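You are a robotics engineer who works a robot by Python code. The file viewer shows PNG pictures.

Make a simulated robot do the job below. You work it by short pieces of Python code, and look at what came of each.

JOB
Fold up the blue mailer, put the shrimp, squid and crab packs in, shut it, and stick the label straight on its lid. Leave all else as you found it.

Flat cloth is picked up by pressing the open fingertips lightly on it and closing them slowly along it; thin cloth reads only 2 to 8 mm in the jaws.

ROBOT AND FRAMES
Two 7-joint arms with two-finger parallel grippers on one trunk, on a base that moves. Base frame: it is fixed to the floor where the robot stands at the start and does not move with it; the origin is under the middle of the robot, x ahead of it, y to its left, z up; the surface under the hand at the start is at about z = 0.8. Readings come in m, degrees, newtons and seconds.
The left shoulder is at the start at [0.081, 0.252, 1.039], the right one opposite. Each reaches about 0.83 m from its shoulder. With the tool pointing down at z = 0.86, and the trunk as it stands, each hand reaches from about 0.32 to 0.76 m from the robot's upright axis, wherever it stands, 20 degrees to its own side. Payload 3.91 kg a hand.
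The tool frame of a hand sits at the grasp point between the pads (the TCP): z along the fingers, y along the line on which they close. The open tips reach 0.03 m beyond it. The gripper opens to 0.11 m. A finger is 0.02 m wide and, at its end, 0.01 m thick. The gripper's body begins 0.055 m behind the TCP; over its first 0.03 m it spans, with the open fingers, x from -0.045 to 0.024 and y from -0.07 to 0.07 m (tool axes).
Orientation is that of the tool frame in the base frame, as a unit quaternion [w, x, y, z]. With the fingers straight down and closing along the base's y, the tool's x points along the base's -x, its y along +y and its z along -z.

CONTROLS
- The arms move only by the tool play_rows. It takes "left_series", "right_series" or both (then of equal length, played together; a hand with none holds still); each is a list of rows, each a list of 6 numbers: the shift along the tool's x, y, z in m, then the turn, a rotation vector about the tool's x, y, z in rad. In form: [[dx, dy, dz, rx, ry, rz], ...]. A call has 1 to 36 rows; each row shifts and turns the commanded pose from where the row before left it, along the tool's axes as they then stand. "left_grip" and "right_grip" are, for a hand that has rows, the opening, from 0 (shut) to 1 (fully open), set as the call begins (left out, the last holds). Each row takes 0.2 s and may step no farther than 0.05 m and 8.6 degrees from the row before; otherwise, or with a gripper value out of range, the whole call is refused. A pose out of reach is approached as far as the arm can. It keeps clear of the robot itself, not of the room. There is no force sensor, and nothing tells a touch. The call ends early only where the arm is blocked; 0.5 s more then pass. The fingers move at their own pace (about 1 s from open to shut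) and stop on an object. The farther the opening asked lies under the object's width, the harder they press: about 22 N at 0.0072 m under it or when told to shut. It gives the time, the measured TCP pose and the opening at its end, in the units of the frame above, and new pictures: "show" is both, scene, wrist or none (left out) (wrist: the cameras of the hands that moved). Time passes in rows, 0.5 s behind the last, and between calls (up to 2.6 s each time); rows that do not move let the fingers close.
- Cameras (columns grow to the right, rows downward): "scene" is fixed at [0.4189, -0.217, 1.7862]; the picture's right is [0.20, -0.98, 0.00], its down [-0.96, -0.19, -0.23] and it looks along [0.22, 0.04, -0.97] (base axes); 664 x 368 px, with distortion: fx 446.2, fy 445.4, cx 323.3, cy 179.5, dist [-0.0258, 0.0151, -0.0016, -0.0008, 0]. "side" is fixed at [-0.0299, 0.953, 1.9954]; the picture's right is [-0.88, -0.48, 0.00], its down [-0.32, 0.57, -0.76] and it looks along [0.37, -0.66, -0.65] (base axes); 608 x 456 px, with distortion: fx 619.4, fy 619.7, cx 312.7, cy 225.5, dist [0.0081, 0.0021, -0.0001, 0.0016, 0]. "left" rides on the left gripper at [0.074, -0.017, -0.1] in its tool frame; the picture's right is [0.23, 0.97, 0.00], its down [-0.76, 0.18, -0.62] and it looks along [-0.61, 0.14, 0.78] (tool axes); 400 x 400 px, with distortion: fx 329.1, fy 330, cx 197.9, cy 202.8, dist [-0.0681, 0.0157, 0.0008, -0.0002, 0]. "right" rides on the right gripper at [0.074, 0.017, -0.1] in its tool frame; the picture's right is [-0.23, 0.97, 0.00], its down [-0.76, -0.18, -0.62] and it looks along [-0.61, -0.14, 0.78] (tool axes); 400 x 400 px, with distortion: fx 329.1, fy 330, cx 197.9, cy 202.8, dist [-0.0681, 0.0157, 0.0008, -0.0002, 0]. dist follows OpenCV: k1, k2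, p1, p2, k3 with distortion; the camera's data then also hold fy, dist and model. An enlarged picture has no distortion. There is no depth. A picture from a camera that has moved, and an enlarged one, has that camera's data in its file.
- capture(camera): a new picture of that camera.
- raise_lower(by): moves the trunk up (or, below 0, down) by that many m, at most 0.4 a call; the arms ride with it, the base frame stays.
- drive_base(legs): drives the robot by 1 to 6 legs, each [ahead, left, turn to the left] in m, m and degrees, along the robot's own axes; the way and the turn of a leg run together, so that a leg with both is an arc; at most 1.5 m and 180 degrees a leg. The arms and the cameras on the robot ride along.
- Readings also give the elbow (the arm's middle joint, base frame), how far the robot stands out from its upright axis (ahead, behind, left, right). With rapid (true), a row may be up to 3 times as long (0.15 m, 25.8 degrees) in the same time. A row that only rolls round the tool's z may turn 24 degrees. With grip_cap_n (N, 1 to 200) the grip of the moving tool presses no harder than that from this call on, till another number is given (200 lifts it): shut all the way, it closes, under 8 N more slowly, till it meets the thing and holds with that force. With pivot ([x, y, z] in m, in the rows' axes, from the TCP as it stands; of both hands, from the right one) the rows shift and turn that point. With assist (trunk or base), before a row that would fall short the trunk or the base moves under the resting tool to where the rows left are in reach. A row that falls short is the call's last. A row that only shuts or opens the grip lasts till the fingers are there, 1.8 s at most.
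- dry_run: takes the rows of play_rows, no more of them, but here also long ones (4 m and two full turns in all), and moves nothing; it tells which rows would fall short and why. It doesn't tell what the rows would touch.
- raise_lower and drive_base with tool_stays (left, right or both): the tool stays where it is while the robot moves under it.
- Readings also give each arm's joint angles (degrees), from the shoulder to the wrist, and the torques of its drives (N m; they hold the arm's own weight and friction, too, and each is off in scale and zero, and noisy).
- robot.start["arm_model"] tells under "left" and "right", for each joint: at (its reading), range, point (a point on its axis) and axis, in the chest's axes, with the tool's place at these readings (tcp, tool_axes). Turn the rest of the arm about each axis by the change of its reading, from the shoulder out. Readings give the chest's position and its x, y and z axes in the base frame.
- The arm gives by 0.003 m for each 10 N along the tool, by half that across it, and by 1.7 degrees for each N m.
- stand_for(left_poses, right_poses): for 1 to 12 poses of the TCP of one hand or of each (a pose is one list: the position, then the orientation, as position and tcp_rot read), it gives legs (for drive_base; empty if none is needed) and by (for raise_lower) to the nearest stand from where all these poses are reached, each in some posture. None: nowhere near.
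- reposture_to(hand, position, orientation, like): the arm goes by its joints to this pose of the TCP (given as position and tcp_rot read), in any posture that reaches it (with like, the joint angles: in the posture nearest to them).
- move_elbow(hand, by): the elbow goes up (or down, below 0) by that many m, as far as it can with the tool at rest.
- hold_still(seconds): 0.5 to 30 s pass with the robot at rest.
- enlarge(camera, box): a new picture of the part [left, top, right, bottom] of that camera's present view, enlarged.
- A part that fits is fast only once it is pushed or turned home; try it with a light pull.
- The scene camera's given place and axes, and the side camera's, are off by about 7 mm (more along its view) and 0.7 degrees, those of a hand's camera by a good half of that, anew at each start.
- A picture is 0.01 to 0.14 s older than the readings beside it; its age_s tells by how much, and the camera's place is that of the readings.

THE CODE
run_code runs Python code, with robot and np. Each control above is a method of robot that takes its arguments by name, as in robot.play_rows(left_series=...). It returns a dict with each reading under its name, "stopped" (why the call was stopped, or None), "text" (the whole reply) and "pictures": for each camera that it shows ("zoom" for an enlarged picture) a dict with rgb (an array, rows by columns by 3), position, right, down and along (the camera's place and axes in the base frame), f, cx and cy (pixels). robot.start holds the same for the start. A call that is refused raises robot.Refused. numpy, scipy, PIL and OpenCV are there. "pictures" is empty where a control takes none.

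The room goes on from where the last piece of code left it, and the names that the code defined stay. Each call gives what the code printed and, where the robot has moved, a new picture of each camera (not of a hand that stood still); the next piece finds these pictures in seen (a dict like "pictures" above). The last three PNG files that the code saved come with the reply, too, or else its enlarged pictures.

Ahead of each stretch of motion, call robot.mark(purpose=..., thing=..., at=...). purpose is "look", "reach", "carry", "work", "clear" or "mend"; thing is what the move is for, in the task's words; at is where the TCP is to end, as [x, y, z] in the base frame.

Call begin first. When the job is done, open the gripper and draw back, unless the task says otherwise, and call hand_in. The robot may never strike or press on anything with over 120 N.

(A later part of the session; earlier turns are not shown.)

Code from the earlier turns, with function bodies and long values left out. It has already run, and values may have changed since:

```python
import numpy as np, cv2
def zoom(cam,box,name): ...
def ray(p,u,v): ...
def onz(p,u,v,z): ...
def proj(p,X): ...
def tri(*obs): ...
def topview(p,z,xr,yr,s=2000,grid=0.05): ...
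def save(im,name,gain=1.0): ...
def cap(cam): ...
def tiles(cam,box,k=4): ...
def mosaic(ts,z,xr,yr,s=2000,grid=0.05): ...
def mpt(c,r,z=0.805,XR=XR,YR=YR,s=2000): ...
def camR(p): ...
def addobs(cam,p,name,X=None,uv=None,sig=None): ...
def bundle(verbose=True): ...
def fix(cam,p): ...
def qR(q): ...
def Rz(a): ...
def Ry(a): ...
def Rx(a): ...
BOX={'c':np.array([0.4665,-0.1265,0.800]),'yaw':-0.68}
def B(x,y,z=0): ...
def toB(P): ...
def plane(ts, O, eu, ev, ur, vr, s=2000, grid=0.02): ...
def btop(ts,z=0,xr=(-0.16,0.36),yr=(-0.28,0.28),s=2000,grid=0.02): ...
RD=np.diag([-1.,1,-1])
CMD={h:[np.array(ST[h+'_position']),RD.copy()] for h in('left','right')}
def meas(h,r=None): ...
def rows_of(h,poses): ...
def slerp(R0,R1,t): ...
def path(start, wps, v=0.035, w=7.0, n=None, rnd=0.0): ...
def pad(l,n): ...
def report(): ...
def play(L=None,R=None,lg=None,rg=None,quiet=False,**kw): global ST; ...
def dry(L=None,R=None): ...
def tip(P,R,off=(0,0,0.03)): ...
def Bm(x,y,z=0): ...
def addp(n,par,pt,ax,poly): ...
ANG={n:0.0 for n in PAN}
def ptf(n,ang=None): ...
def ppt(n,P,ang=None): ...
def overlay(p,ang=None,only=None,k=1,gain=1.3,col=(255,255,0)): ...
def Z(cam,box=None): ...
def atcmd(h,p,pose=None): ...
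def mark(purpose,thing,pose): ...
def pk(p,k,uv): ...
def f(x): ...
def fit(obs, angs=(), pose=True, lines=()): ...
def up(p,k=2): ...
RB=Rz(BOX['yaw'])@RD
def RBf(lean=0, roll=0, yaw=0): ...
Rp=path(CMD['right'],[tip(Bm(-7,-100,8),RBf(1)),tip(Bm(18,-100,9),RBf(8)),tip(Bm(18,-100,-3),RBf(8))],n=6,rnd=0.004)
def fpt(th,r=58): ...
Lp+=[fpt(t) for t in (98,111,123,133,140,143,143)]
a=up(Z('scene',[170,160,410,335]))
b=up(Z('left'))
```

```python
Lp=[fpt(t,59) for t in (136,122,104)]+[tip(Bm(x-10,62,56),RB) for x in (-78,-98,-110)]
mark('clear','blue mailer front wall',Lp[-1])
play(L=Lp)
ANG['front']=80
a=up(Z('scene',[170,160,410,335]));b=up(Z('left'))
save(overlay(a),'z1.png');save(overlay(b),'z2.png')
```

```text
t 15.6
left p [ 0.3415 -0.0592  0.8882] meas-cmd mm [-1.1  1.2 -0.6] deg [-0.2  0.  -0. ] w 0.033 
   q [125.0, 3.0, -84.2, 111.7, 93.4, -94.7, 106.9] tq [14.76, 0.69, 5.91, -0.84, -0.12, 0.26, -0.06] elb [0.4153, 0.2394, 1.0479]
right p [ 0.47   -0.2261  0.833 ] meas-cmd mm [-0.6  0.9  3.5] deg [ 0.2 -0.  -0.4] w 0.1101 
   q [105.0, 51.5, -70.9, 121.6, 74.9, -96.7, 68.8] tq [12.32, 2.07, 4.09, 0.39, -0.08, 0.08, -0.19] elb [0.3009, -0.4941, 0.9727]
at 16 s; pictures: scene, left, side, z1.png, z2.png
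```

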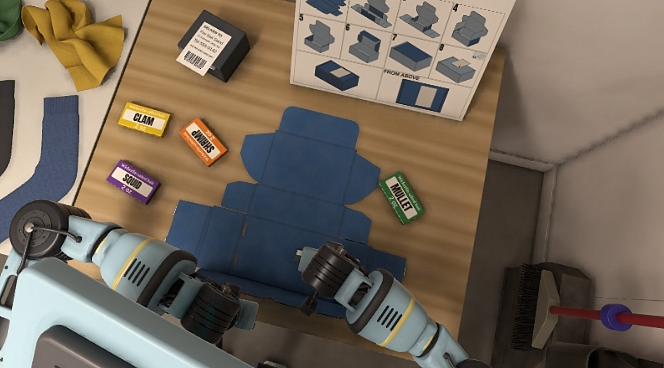

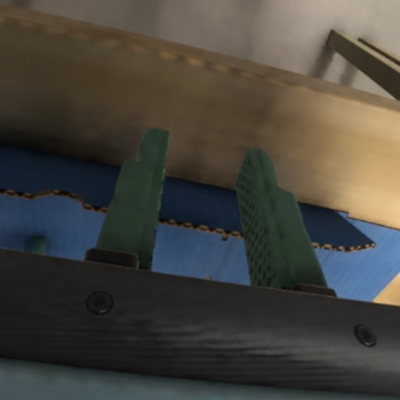

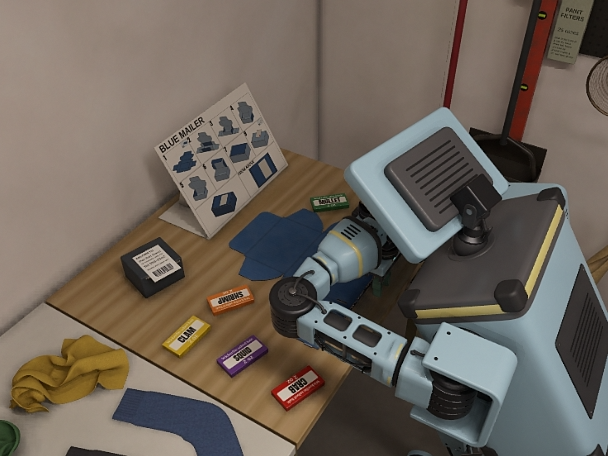

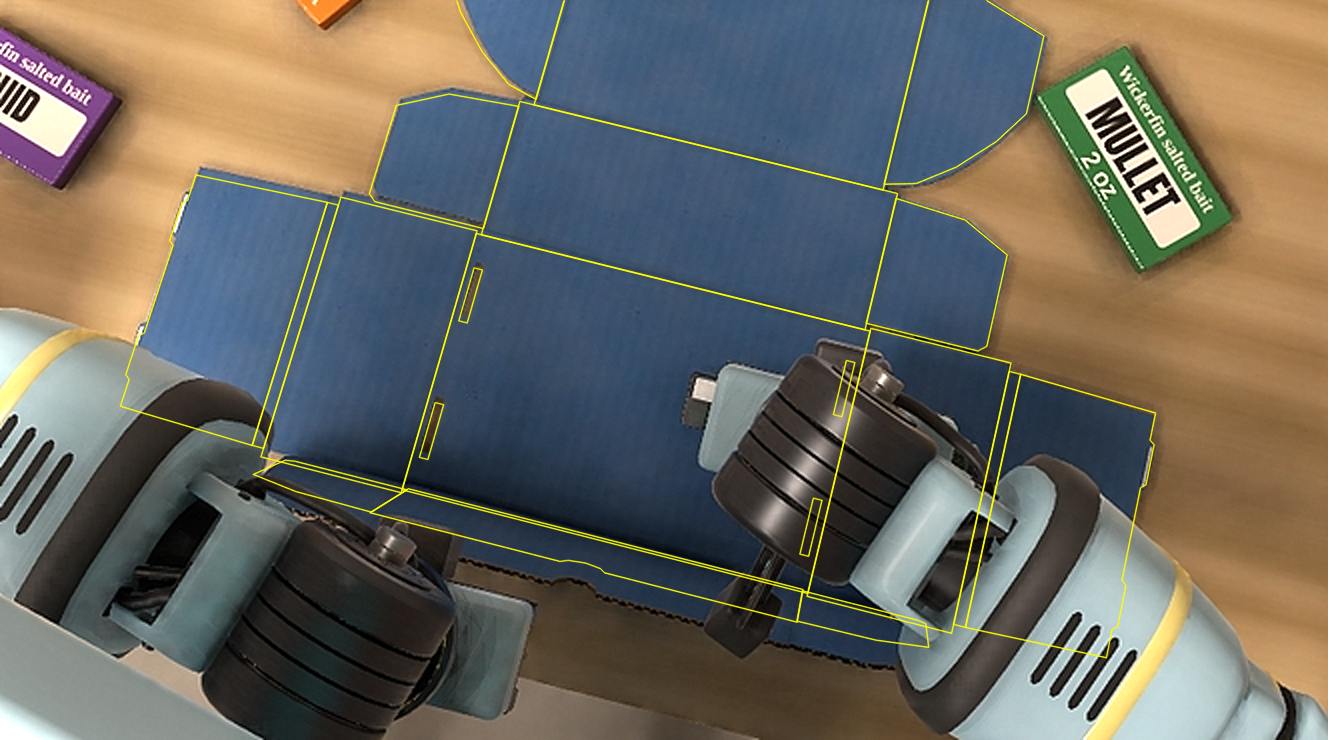

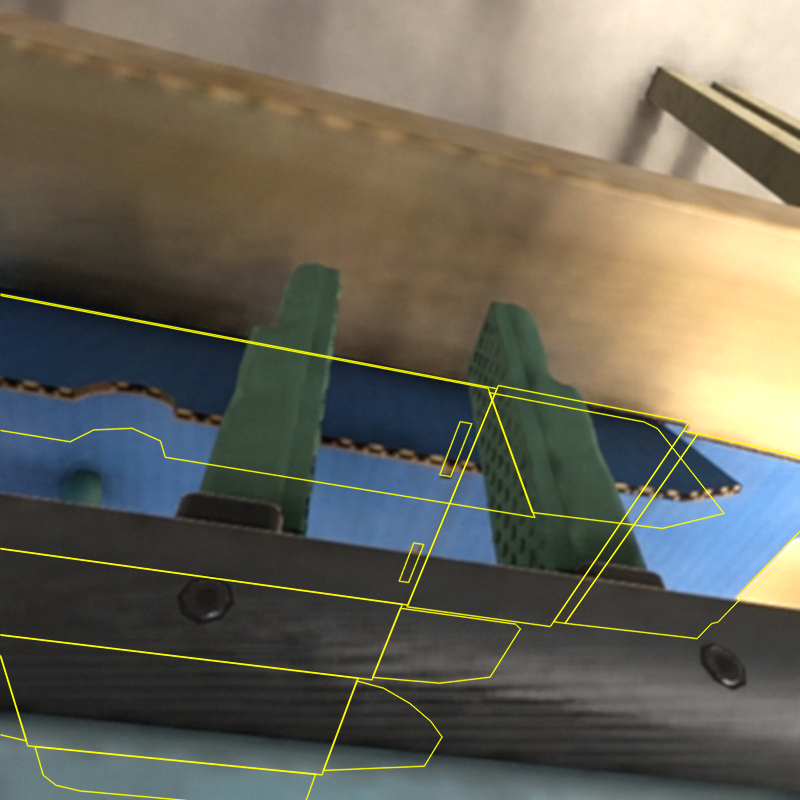

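```python
fit([(a,(200,168),'inL',(63.3,263.5,0)),(a,(1153,414),'inR',(63.3,-263.5,0)),(a,(472,292),'base',(36.5,102,0)),(a,(431,428),'base',(-36.5,102,0)),(a,(1045,38),'flR',(249,-163.5,0)),(a,(402,99),'beL',(126,170,0))],['front'],
    lines=[(a,(650,606),'front',(-143.5,-11,-1.3),(-143.5,-105,-1.3)),(a,(500,565),'front',(-143.5,-11,-1.3),(-143.5,-105,-1.3)),(b,(400,453),'front',(-143.5,-11,-1.3),(-143.5,-105,-1.3))])
```

```text
box [ 0.4615 -0.1265  0.8028] -2.59 {'front': np.float64(72.0)} res [-0.3  0.7  0.2 -0.3 -1.3  0.2  0.5  0.3  0.1  1.   0.1  0.   0.7 -1.1  0.3 -1.2  1.3  0.1  0.6  1.  -1.6]
at 16 s; pictures: none, as the robot has not moved
```

```python
RB=RBf()
p,R=CMD['right']; edge=p+R@np.array([0.01,0,0.03])
Rn=Ry(7.5)@R
Rp=path(CMD['right'],[tip(edge,Rn,(0.01,0,0.03))],n=3)
print(toB(edge)*1000)
Lp=[tip(Bm(x-10,62,56),RB) for x in (-100,-82)]+[fpt(t) for t in (95,110,125,139,151,160,166,168,168)]
mark('work','blue mailer front wall',Lp[-1])
play(L=Lp,R=Rp)
ANG['front']=165
b0=up(Z('left'));save(overlay(b0),'z3.png')
Lp=[fpt(t,58.5) for t in (162,148,130,110)]+[tip(Bm(x-10,62,57),RB) for x in (-72,-92,-100)]
mark('clear','blue mailer front wall',Lp[-1])
play(L=Lp)
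ANG['front']=88
a=up(Z('scene',[170,160,410,335]));b=up(Z('left'))
save(overlay(a),'z1.png');save(overlay(b),'z2.png')
```

```text
[   7.8417 -100.0676   -4.3917]
t 18.3
left p [ 0.4395 -0.0631  0.8517] meas-cmd mm [-2.3  0.5  6.8] deg [-0.1 -0.1 -0. ] w 0.0331 
   q [121.9, 3.8, -88.1, 94.3, 88.4, -91.8, 87.7] tq [11.8, 1.27, 1.58, -1.68, -1.12, 1.05, 0.14] elb [0.4156, 0.2448, 1.0295]
right p [ 0.4735 -0.227   0.8329] meas-cmd mm [-1.1  0.   4.4] deg [ 0.3 -0.3 -0.4] w 0.1101 
   q [106.1, 49.3, -71.8, 115.3, 81.2, -98.8, 65.8] tq [13.05, 1.67, 4.76, 1.08, 0.28, 0.16, -0.24] elb [0.3122, -0.4856, 0.9743]
t 20.3
left p [ 0.3553 -0.0596  0.8881] meas-cmd mm [ 0.9  0.  -1.7] deg [-0.2  0.   0.2] w 0.0334 
   q [124.1, 3.4, -83.9, 109.9, 92.5, -95.4, 104.2] tq [14.43, 0.8, 6.26, -1.07, 0.01, 0.28, 0.01] elb [0.4143, 0.2412, 1.0457]
right p [ 0.4736 -0.227   0.8329] meas-cmd mm [-1.   0.   4.4] deg [ 0.2  0.  -0.4] w 0.1101 
   q [106.2, 49.3, -71.7, 115.3, 81.4, -98.9, 65.9] tq [13.56, 1.92, 4.26, 0.42, -0.13, 0.14, -0.18] elb [0.3122, -0.4856, 0.9743]
at 20 s; pictures: scene, right, left, side, z3.png, z1.png, z2.png
```

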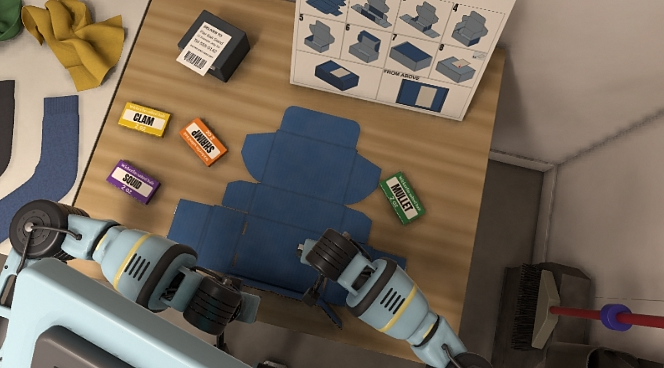

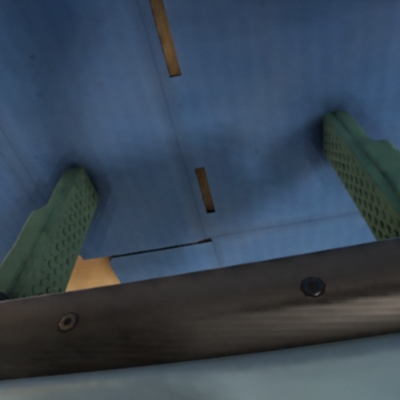

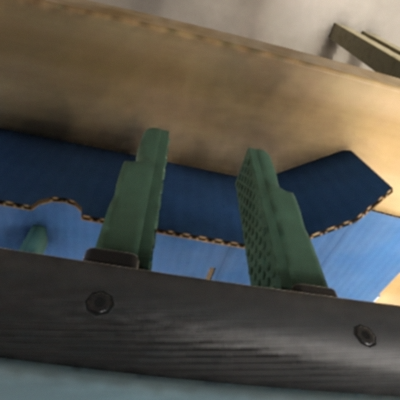

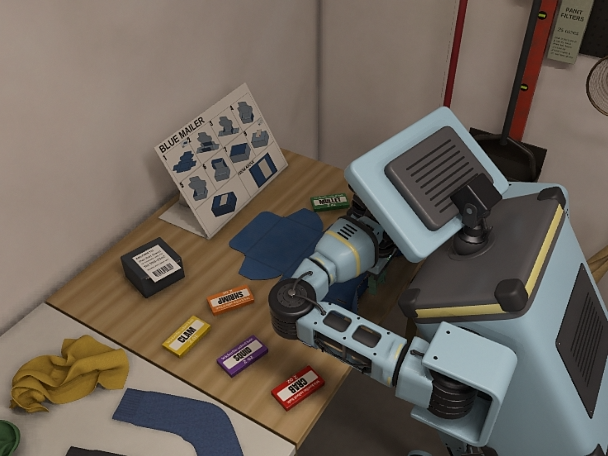

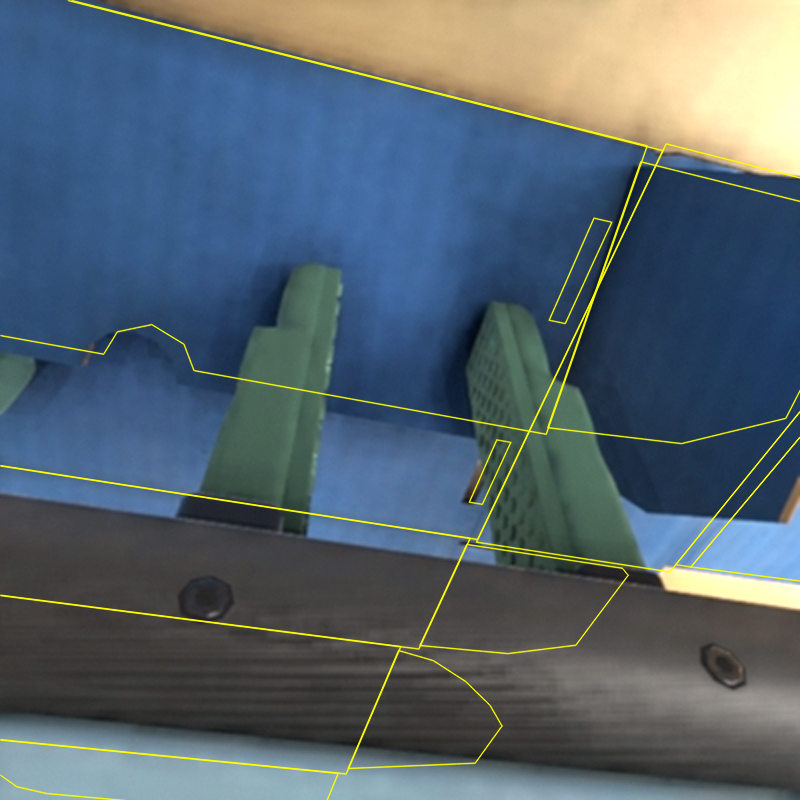

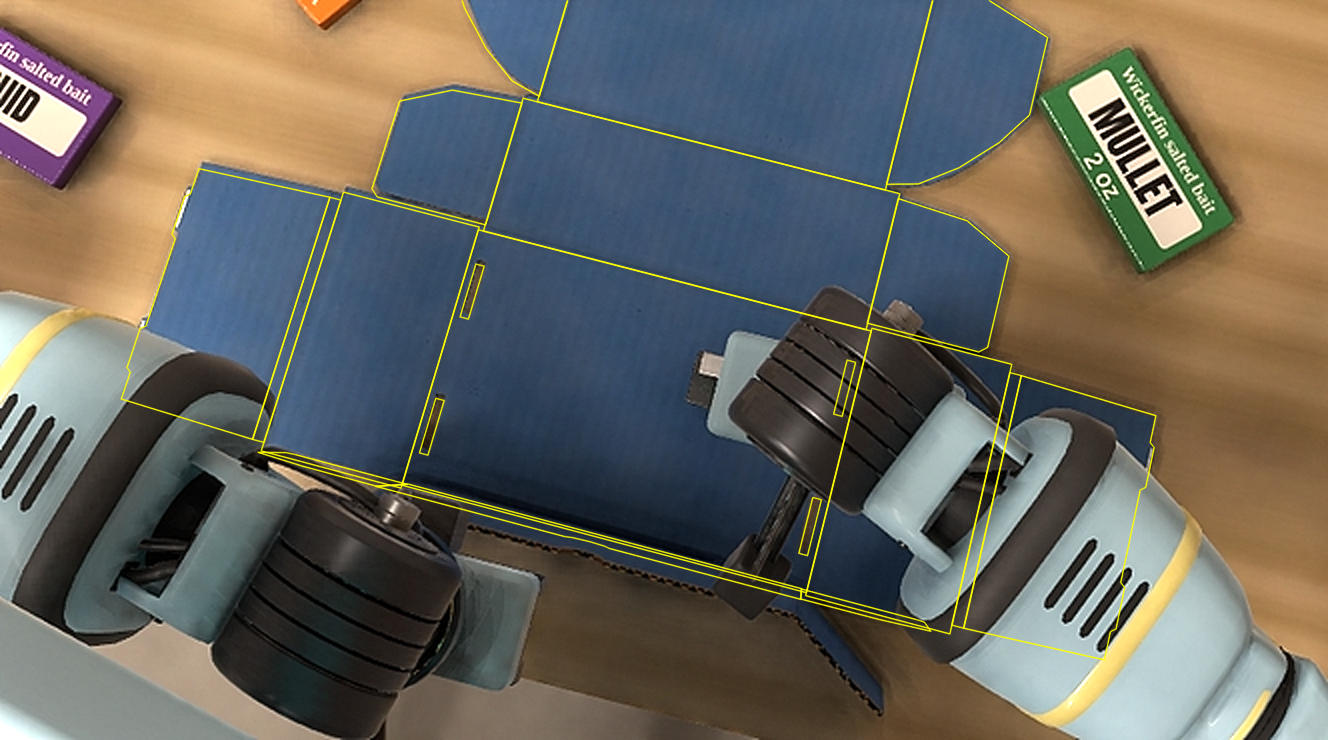

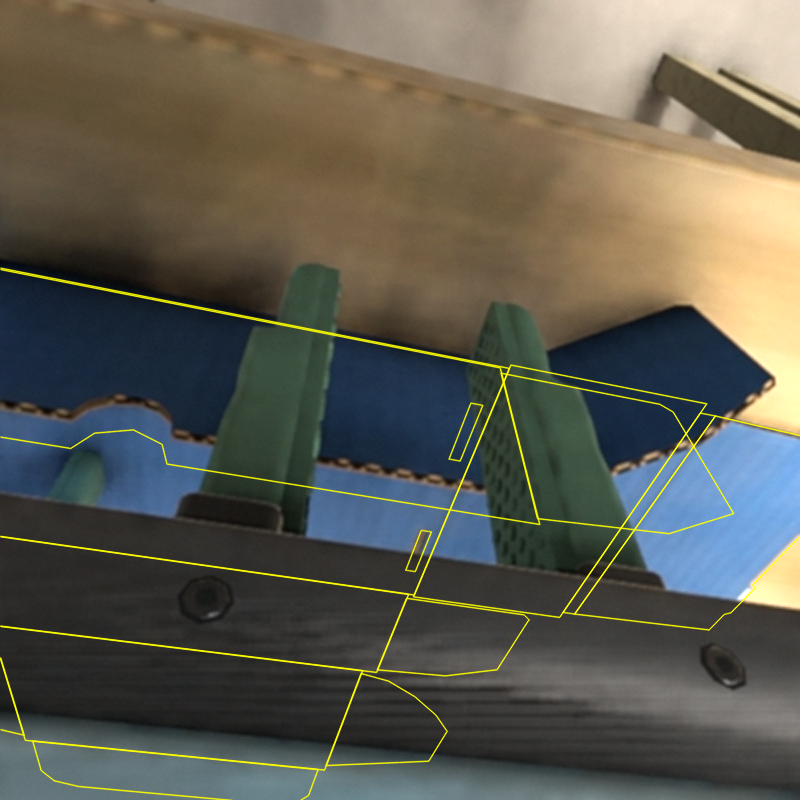

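```python
ANG['feL']=ANG['feR']=-38;ANG['front']=82
fit([(a,(203,162),'inL',(63.3,263.5,0)),(a,(1155,416),'inR',(63.3,-263.5,0)),(a,(474,289),'base',(36.5,102,0)),(a,(431,425),'base',(-36.5,102,0)),(a,(1050,39),'flR',(249,-163.5,0)),(a,(405,95),'beL',(126,170,0)),
     (a,(881,714),'feR',(-126,-170,-1.3)),(b,(773,382),'feL',(-126,170,-1.3))],['front','feL','feR'],
    lines=[(a,(650,573),'front',(-143.5,-11,-1.3),(-143.5,-105,-1.3)),(a,(500,534),'front',(-143.5,-11,-1.3),(-143.5,-105,-1.3)),(b,(400,475),'front',(-143.5,-11,-1.3),(-143.5,-105,-1.3))])
c=up(Z('left',[200,120,400,290]));save(overlay(c),'z1.png')
c=up(Z('side',[290,250,420,345]),1.5);save(c['rgb'],'z2.png',2)
```

```text
box [ 0.4627 -0.1267  0.8028] -3.06 {'front': np.float64(82.7), 'feL': np.float64(-36.9), 'feR': np.float64(-35.5)} res [-0.5  0.6  0.2 -0.6 -0.7  0.1  0.7  0.4  0.1  1.5 -0.3 -0.   0.5 -0.4  0.2 -1.2  1.   0.1 -0.5 -0.6  0.1 -0.   0.   0.   1.  -0.1 -1.5]
at 20 s; pictures: z1.png, z2.png
```

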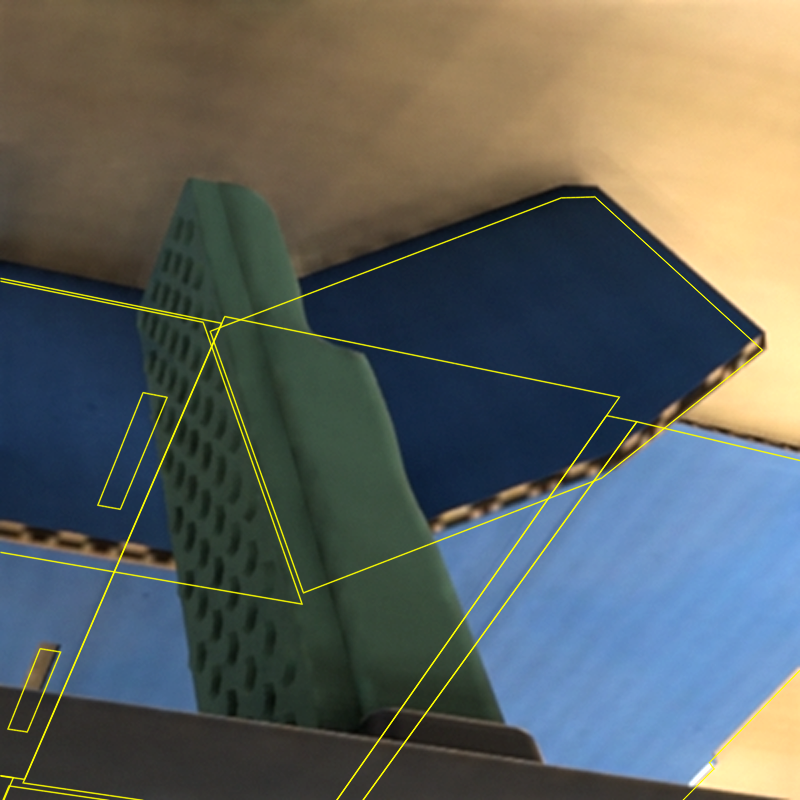

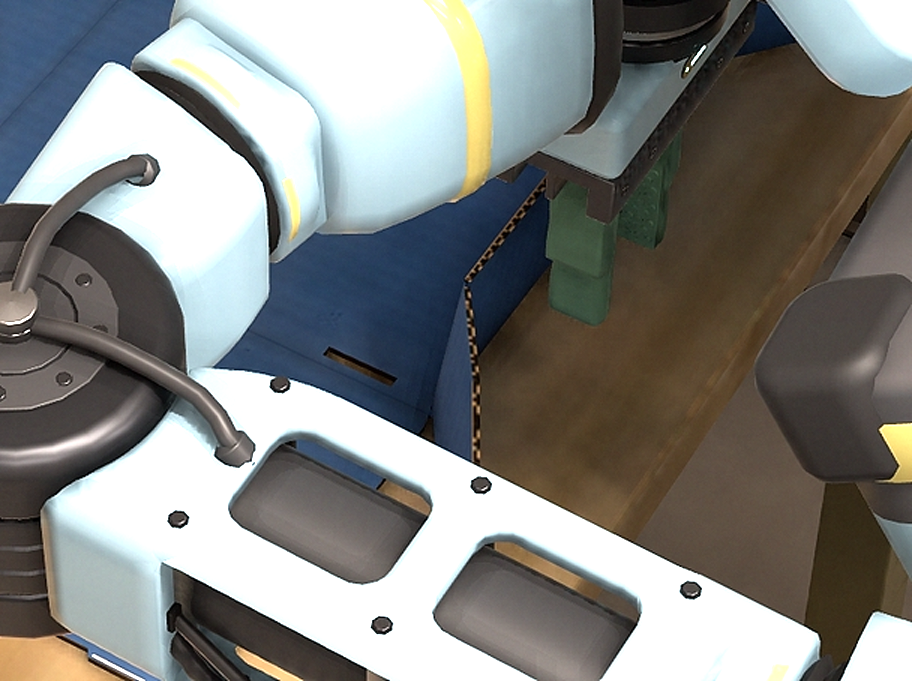

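```python
RB=RBf()
def earpt(be,sg=1,r=45,z=8,extra=0):
    t=np.radians(be);d=np.array([np.sin(t),np.cos(t)]);n=np.array([-np.cos(t),np.sin(t)])
    c=np.array([-69,105.3])+r*d+(1.35+10*abs(n[0])+12*abs(n[1])+extra)*n
    return tip(Bm(c[0],sg*c[1],z),RBf())
print(toB(CMD['left'][0])*1000)
Lp=path(CMD['left'],[tip(Bm(-125,85,38),RB),tip(Bm(-128,112,10),RB)],n=4,rnd=0.01)
Lp+=[earpt(t) for t in (-35,-15,7,30,52,75,97,120,140,157,168,172,172)]
mark('work','blue mailer left front ear',Lp[-1])
play(L=Lp,lg=0.0)
ANG['feL']=168
b0=up(Z('left'));save(overlay(b0),'z3.png')
Lp=[earpt(t) for t in (165,147,122,97,75,62)]
mark('clear','blue mailer left front ear',Lp[-1])
play(L=Lp)
ANG['feL']=88
a=up(Z('scene',[170,160,410,335]));b=up(Z('left'))
save(overlay(a),'z1.png');save(overlay(b),'z2.png')
```

```text
[-111.6588   61.2318   87.    ]
t 23.8
left p [ 0.4167 -0.0599  0.8392] meas-cmd mm [ 0.6  1.7 -1.6] deg [ 0.1 -0.  -0. ] w 0.0001 
   q [120.7, 4.2, -88.2, 99.5, 87.2, -92.2, 92.2] tq [16.01, -0.25, 7.33, 0.44, 0.01, 0.27, 0.09] elb [0.4129, 0.2497, 1.0199]
right p [ 0.474  -0.2271  0.8329] meas-cmd mm [-0.6 -0.1  4.4] deg [ 0.2 -0.1 -0.4] w 0.1101 
   q [106.6, 49.3, -71.5, 115.4, 81.7, -99.3, 66.0] tq [13.1, 1.9, 4.33, 0.89, 0.15, 0.06, -0.2] elb [0.3109, -0.4865, 0.976]
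t 25.4
left p [0.4335 0.017  0.8402] meas-cmd mm [ 0.3  0.8 -0.6] deg [ 0.  0. -0.] w 0.0001 
   q [120.0, 17.5, -87.8, 108.1, 87.0, -92.2, 87.4] tq [16.42, 0.29, 6.17, -0.36, -0.04, 0.14, 0.01] elb [0.405, 0.3237, 1.0198]
right p [ 0.474  -0.2271  0.8329] meas-cmd mm [-0.6 -0.1  4.4] deg [ 0.2 -0.1 -0.4] w 0.1101 
   q [106.2, 49.3, -71.7, 115.3, 81.4, -99.0, 65.9] tq [13.07, 1.19, 4.45, 0.64, 0.08, -0.03, -0.2] elb [0.3077, -0.4842, 0.9743]
at 25 s; pictures: scene, left, side, z3.png, z1.png, z2.png
```

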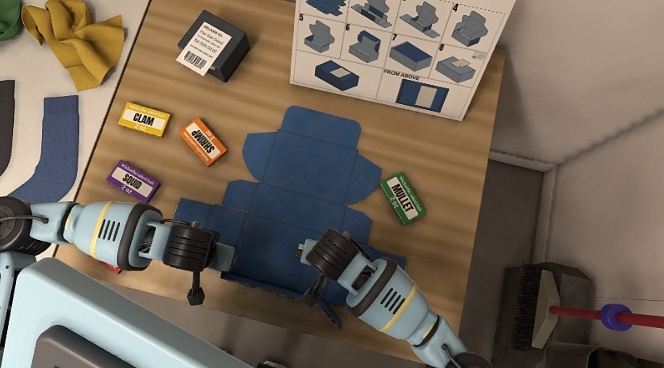

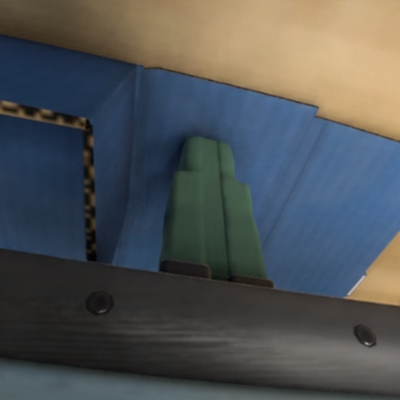

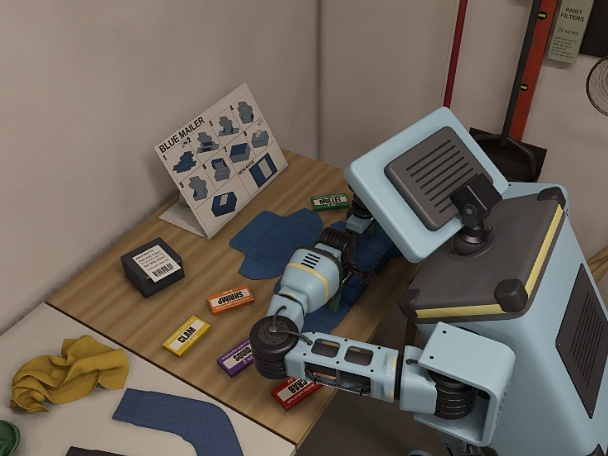

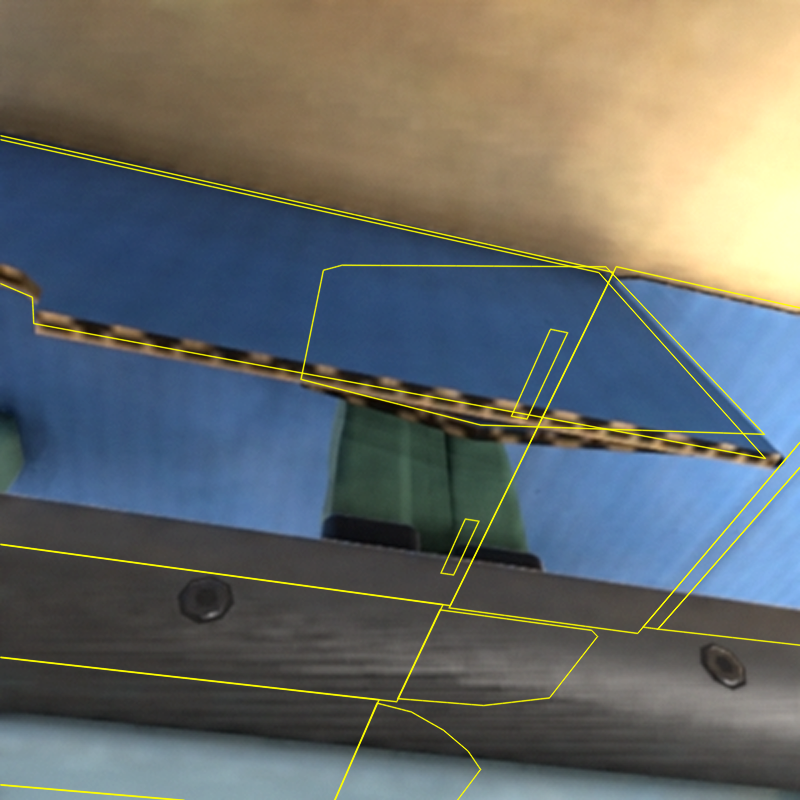

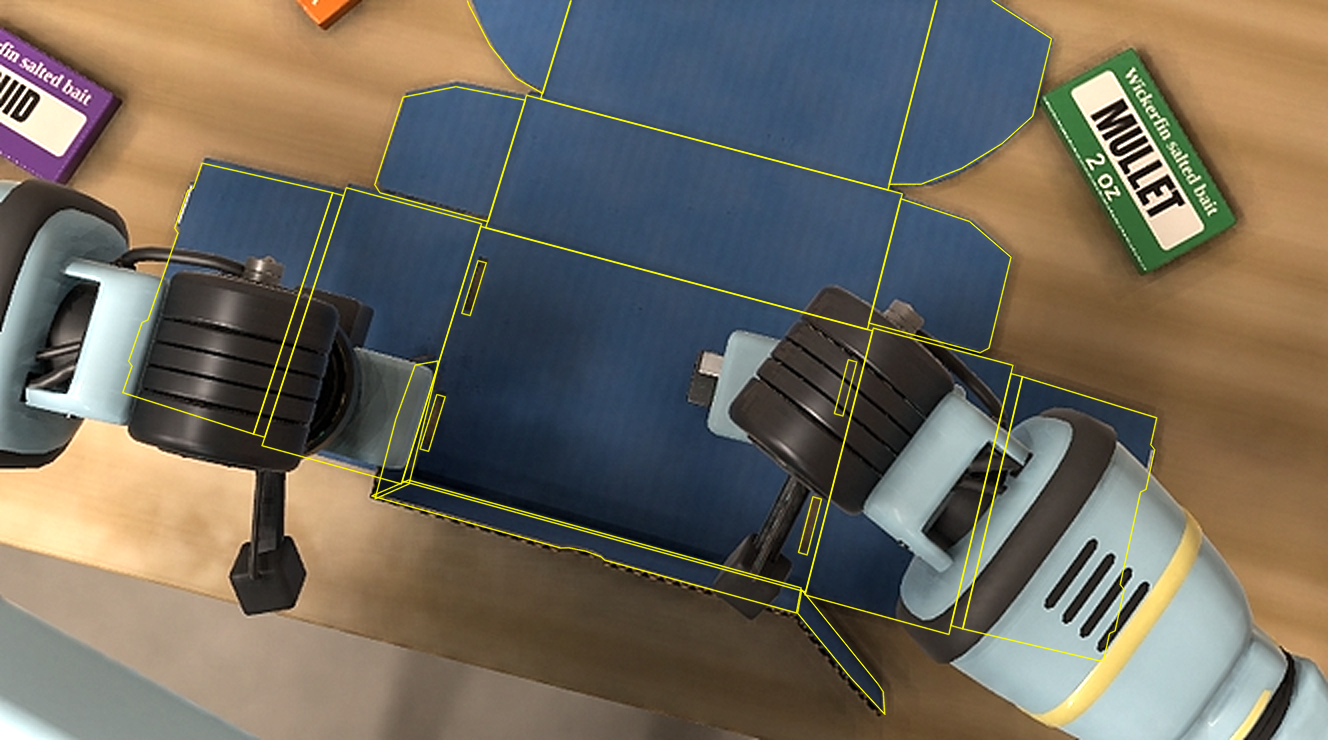

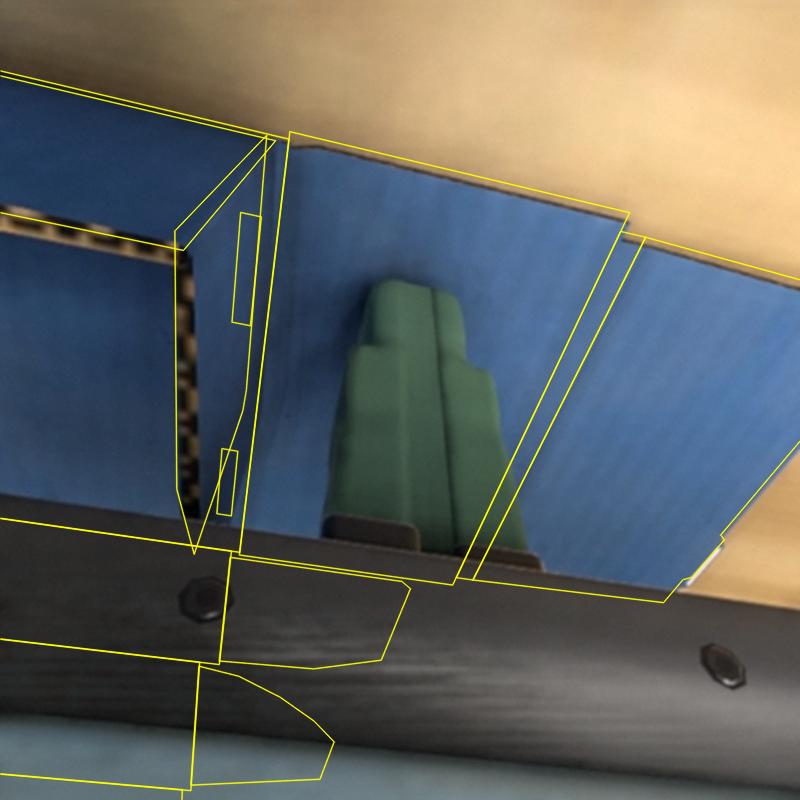

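```python
W=0.075
def padL(x,y,z,roll=3.5,w=None,lean=0):
    w=W if w is None else w
    return tip(Bm(x,y,z),RBf(lean,roll),(0,w/2,0.03))   # left hand: edge of the outer (+y) pad
Lp=path(CMD['left'],[tip(Bm(30,142,14),RBf(0,1.5)),padL(98,175,12),padL(101,174,1)],n=7,rnd=0.008)
dry(L=Lp)
mark('reach','blue mailer left back ear',Lp[-1])
play(L=Lp[:2],quiet=True)
play(L=Lp[2:],lg=W/0.11)
b=up(Z('left'));save(overlay(b),'z2.png')
c=up(Z('left',[220,110,360,250]));save(c['rgb'],'z1.png',1.3)
```

```text
every row is in reach
t 27.7
left p [0.5709 0.0048 0.8351] meas-cmd mm [-0.  -1.3 -0.9] deg [ 0.2  0.1 -0.2] w 0.0747 
   q [119.5, 9.9, -86.6, 74.4, 87.2, -88.7, 61.1] tq [20.45, 0.77, 6.18, 0.86, -0.22, 0.37, 0.08] elb [0.4144, 0.2777, 1.0195]
right p [ 0.474  -0.2271  0.8329] meas-cmd mm [-0.6 -0.1  4.4] deg [ 0.2 -0.1 -0.4] w 0.1101 
   q [106.1, 49.3, -71.8, 115.3, 81.3, -98.9, 65.8] tq [12.51, 2.48, 4.41, 0.8, 0.05, 0.27, -0.22] elb [0.3139, -0.4848, 0.9749]
at 28 s; pictures: scene, left, side, z2.png, z1.png
```

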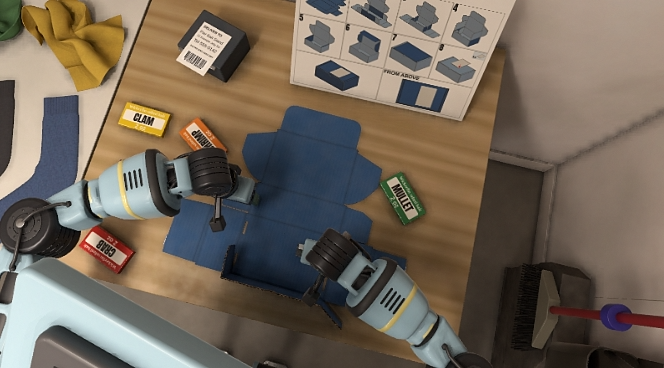

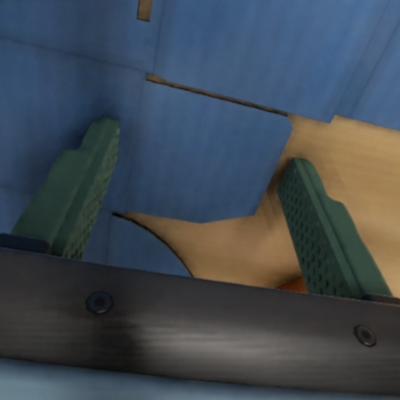

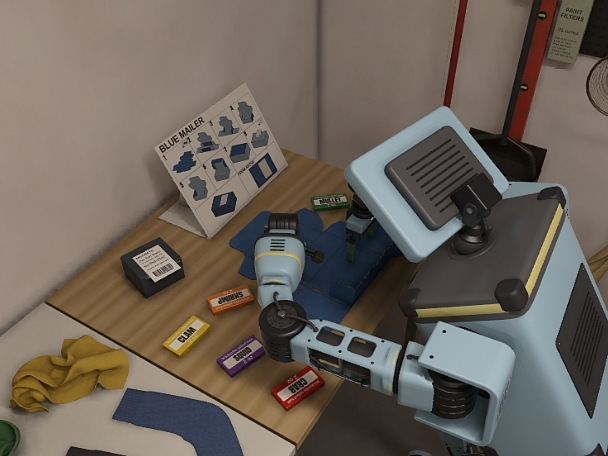

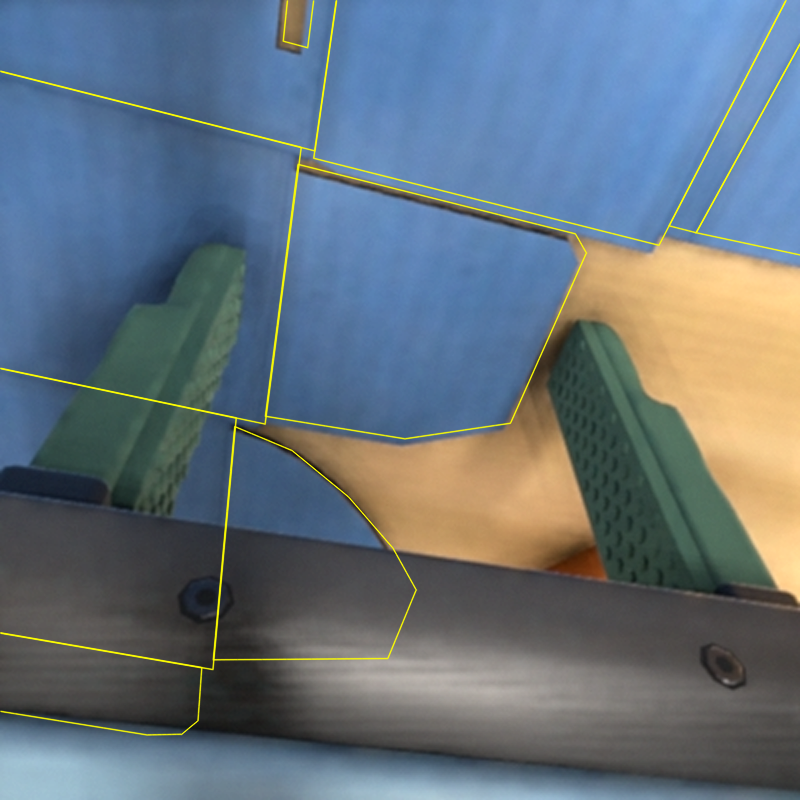

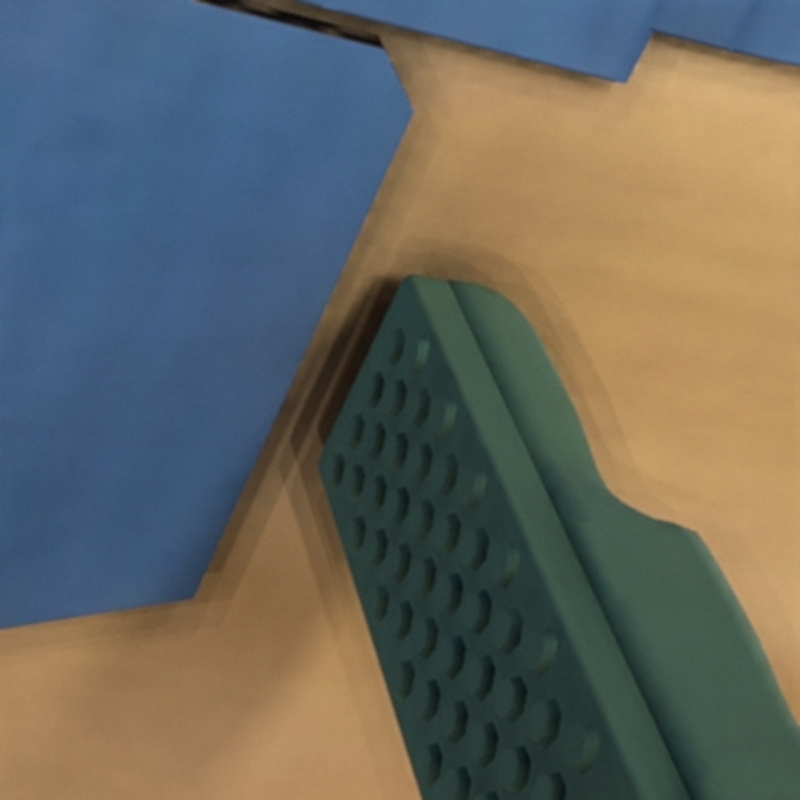

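```python
q=atcmd('left',c)
for uv in ((413,112),(193,597)): print('ear',toB(onz(q,*uv,0.8028))*1000)
for uv in ((410,273),(319,465)): print('pad',toB(onz(q,*uv,0.8038))*1000)
```

```text
ear [ 78.8791 169.9586  -0.    ]
ear [128.5354 169.6859  -0.    ]
pad [ 91.3598 174.845    1.    ]
pad [110.8594 174.8473   1.    ]
at 28 s; pictures: none, as the robot has not moved
```

```python
def earc(ph,pre=1.2,dz=0):
    t=np.radians(ph); return padL(103,105.3+(64.5-pre)*np.cos(t)+0.5*np.sin(t),-1.3+(64.5-pre)*np.sin(t)-1.2*np.cos(t)+dz)
Lp=[padL(103,172,-3.0),padL(103,168.6,-3.0),padL(103,168.4,-2.6)]+[earc(t) for t in (4,11,20,30,41,52,60)]
mark('work','blue mailer left back ear',Lp[-1])
play(L=Lp)
ANG['beL']=60
b=up(Z('left'));save(overlay(b),'z2.png')
c=up(Z('left',[220,110,360,250]));save(c['rgb'],'z1.png',1.3)
```

```text
t 30.2
left p [ 0.5727 -0.0313  0.8877] meas-cmd mm [ 1.7 -0.7 -0.3] deg [ 0.2  0.  -0.2] w 0.0747 
   q [125.3, 3.6, -85.0, 68.1, 91.2, -92.4, 61.5] tq [19.55, 1.86, 5.54, 0.52, -0.17, 0.26, 0.14] elb [0.4165, 0.2433, 1.0507]
right p [ 0.474  -0.2271  0.8329] meas-cmd mm [-0.6 -0.1  4.4] deg [ 0.2 -0.1 -0.4] w 0.1101 
   q [106.7, 49.3, -71.4, 115.5, 81.8, -99.4, 66.0] tq [13.17, 2.19, 4.79, 0.87, 0.19, 0.15, -0.21] elb [0.3122, -0.4846, 0.9753]
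at 30 s; pictures: scene, left, side, z2.png, z1.png
```

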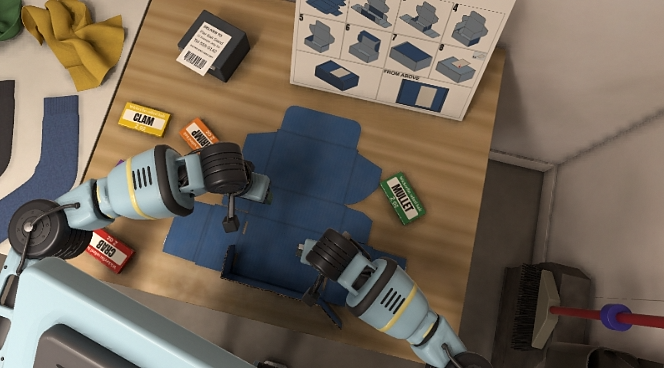

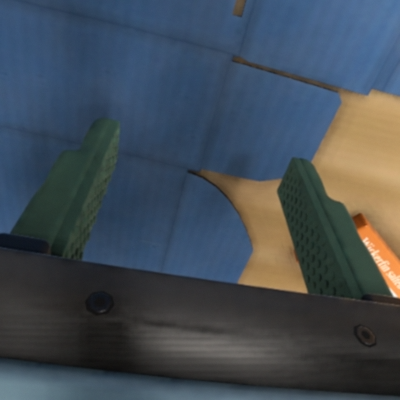

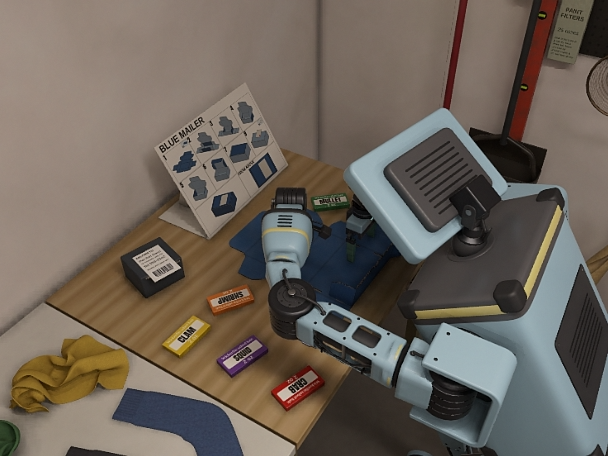

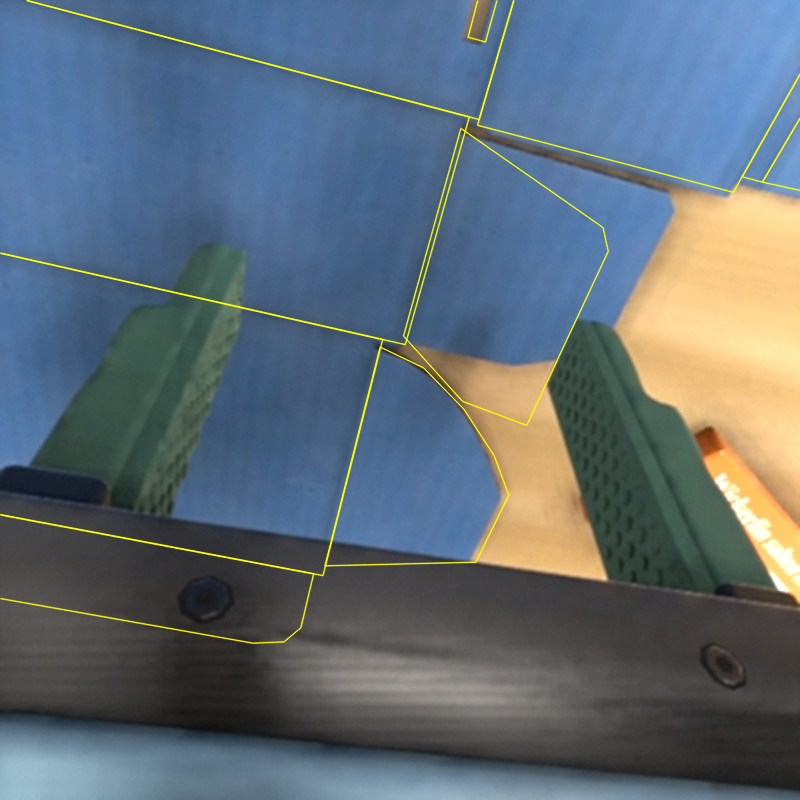

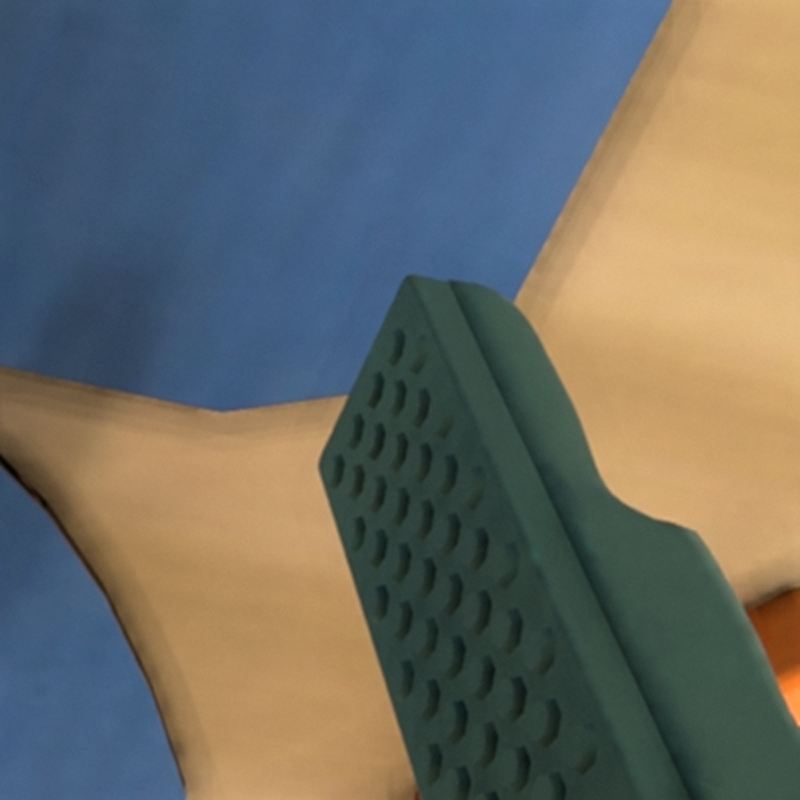

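```python
q=atcmd('left',b)
for uv in ((674,210),(512,365),(733,196),(478,42)): print('pt',toB(onz(q,*uv,0.8028))*1000)
Lp=path(CMD['left'],[padL(103,165,30),padL(103,174,8),padL(103,173,-4.0)],n=5,rnd=0.006)+[padL(103,170,-4.0),padL(103,167.5,-4.0)]
mark('mend','blue mailer left back ear',Lp[-1])
play(L=Lp)
ANG['beL']=0
b=up(Z('left'));save(overlay(b),'z2.png')
c=up(Z('left',[250,135,330,215]));save(c['rgb'],'z1.png',1.3)
d=up(Z('side',[240,255,310,310]),1.5);save(d['rgb'],'z3.png',2)
```

```text
pt [ 78.6207 170.9517  -0.    ]
pt [141.9141 144.1934  -0.    ]
pt [ 70.8863 184.8706  -0.    ]
pt [ 51.2672 103.0715  -0.    ]
t 32.0
left p [0.575  0.0018 0.8321] meas-cmd mm [2.4 2.3 1.1] deg [ 1.  -0.1 -0. ] w 0.0759 
   q [120.0, 8.7, -86.8, 72.8, 86.9, -89.2, 61.0] tq [17.49, -1.32, 5.74, 1.23, 0.28, 1.36, 0.07] elb [0.4138, 0.2692, 1.0145]
right p [ 0.4739 -0.2271  0.8329] meas-cmd mm [-0.7 -0.1  4.4] deg [ 0.2 -0.1 -0.4] w 0.1101 
   q [106.6, 49.4, -71.4, 115.4, 81.7, -99.3, 66.0] tq [12.75, 1.43, 4.38, 1.1, 0.29, 0.15, -0.15] elb [0.3122, -0.4846, 0.9753]
at 32 s; pictures: scene, left, side, z2.png, z1.png, z3.png
```

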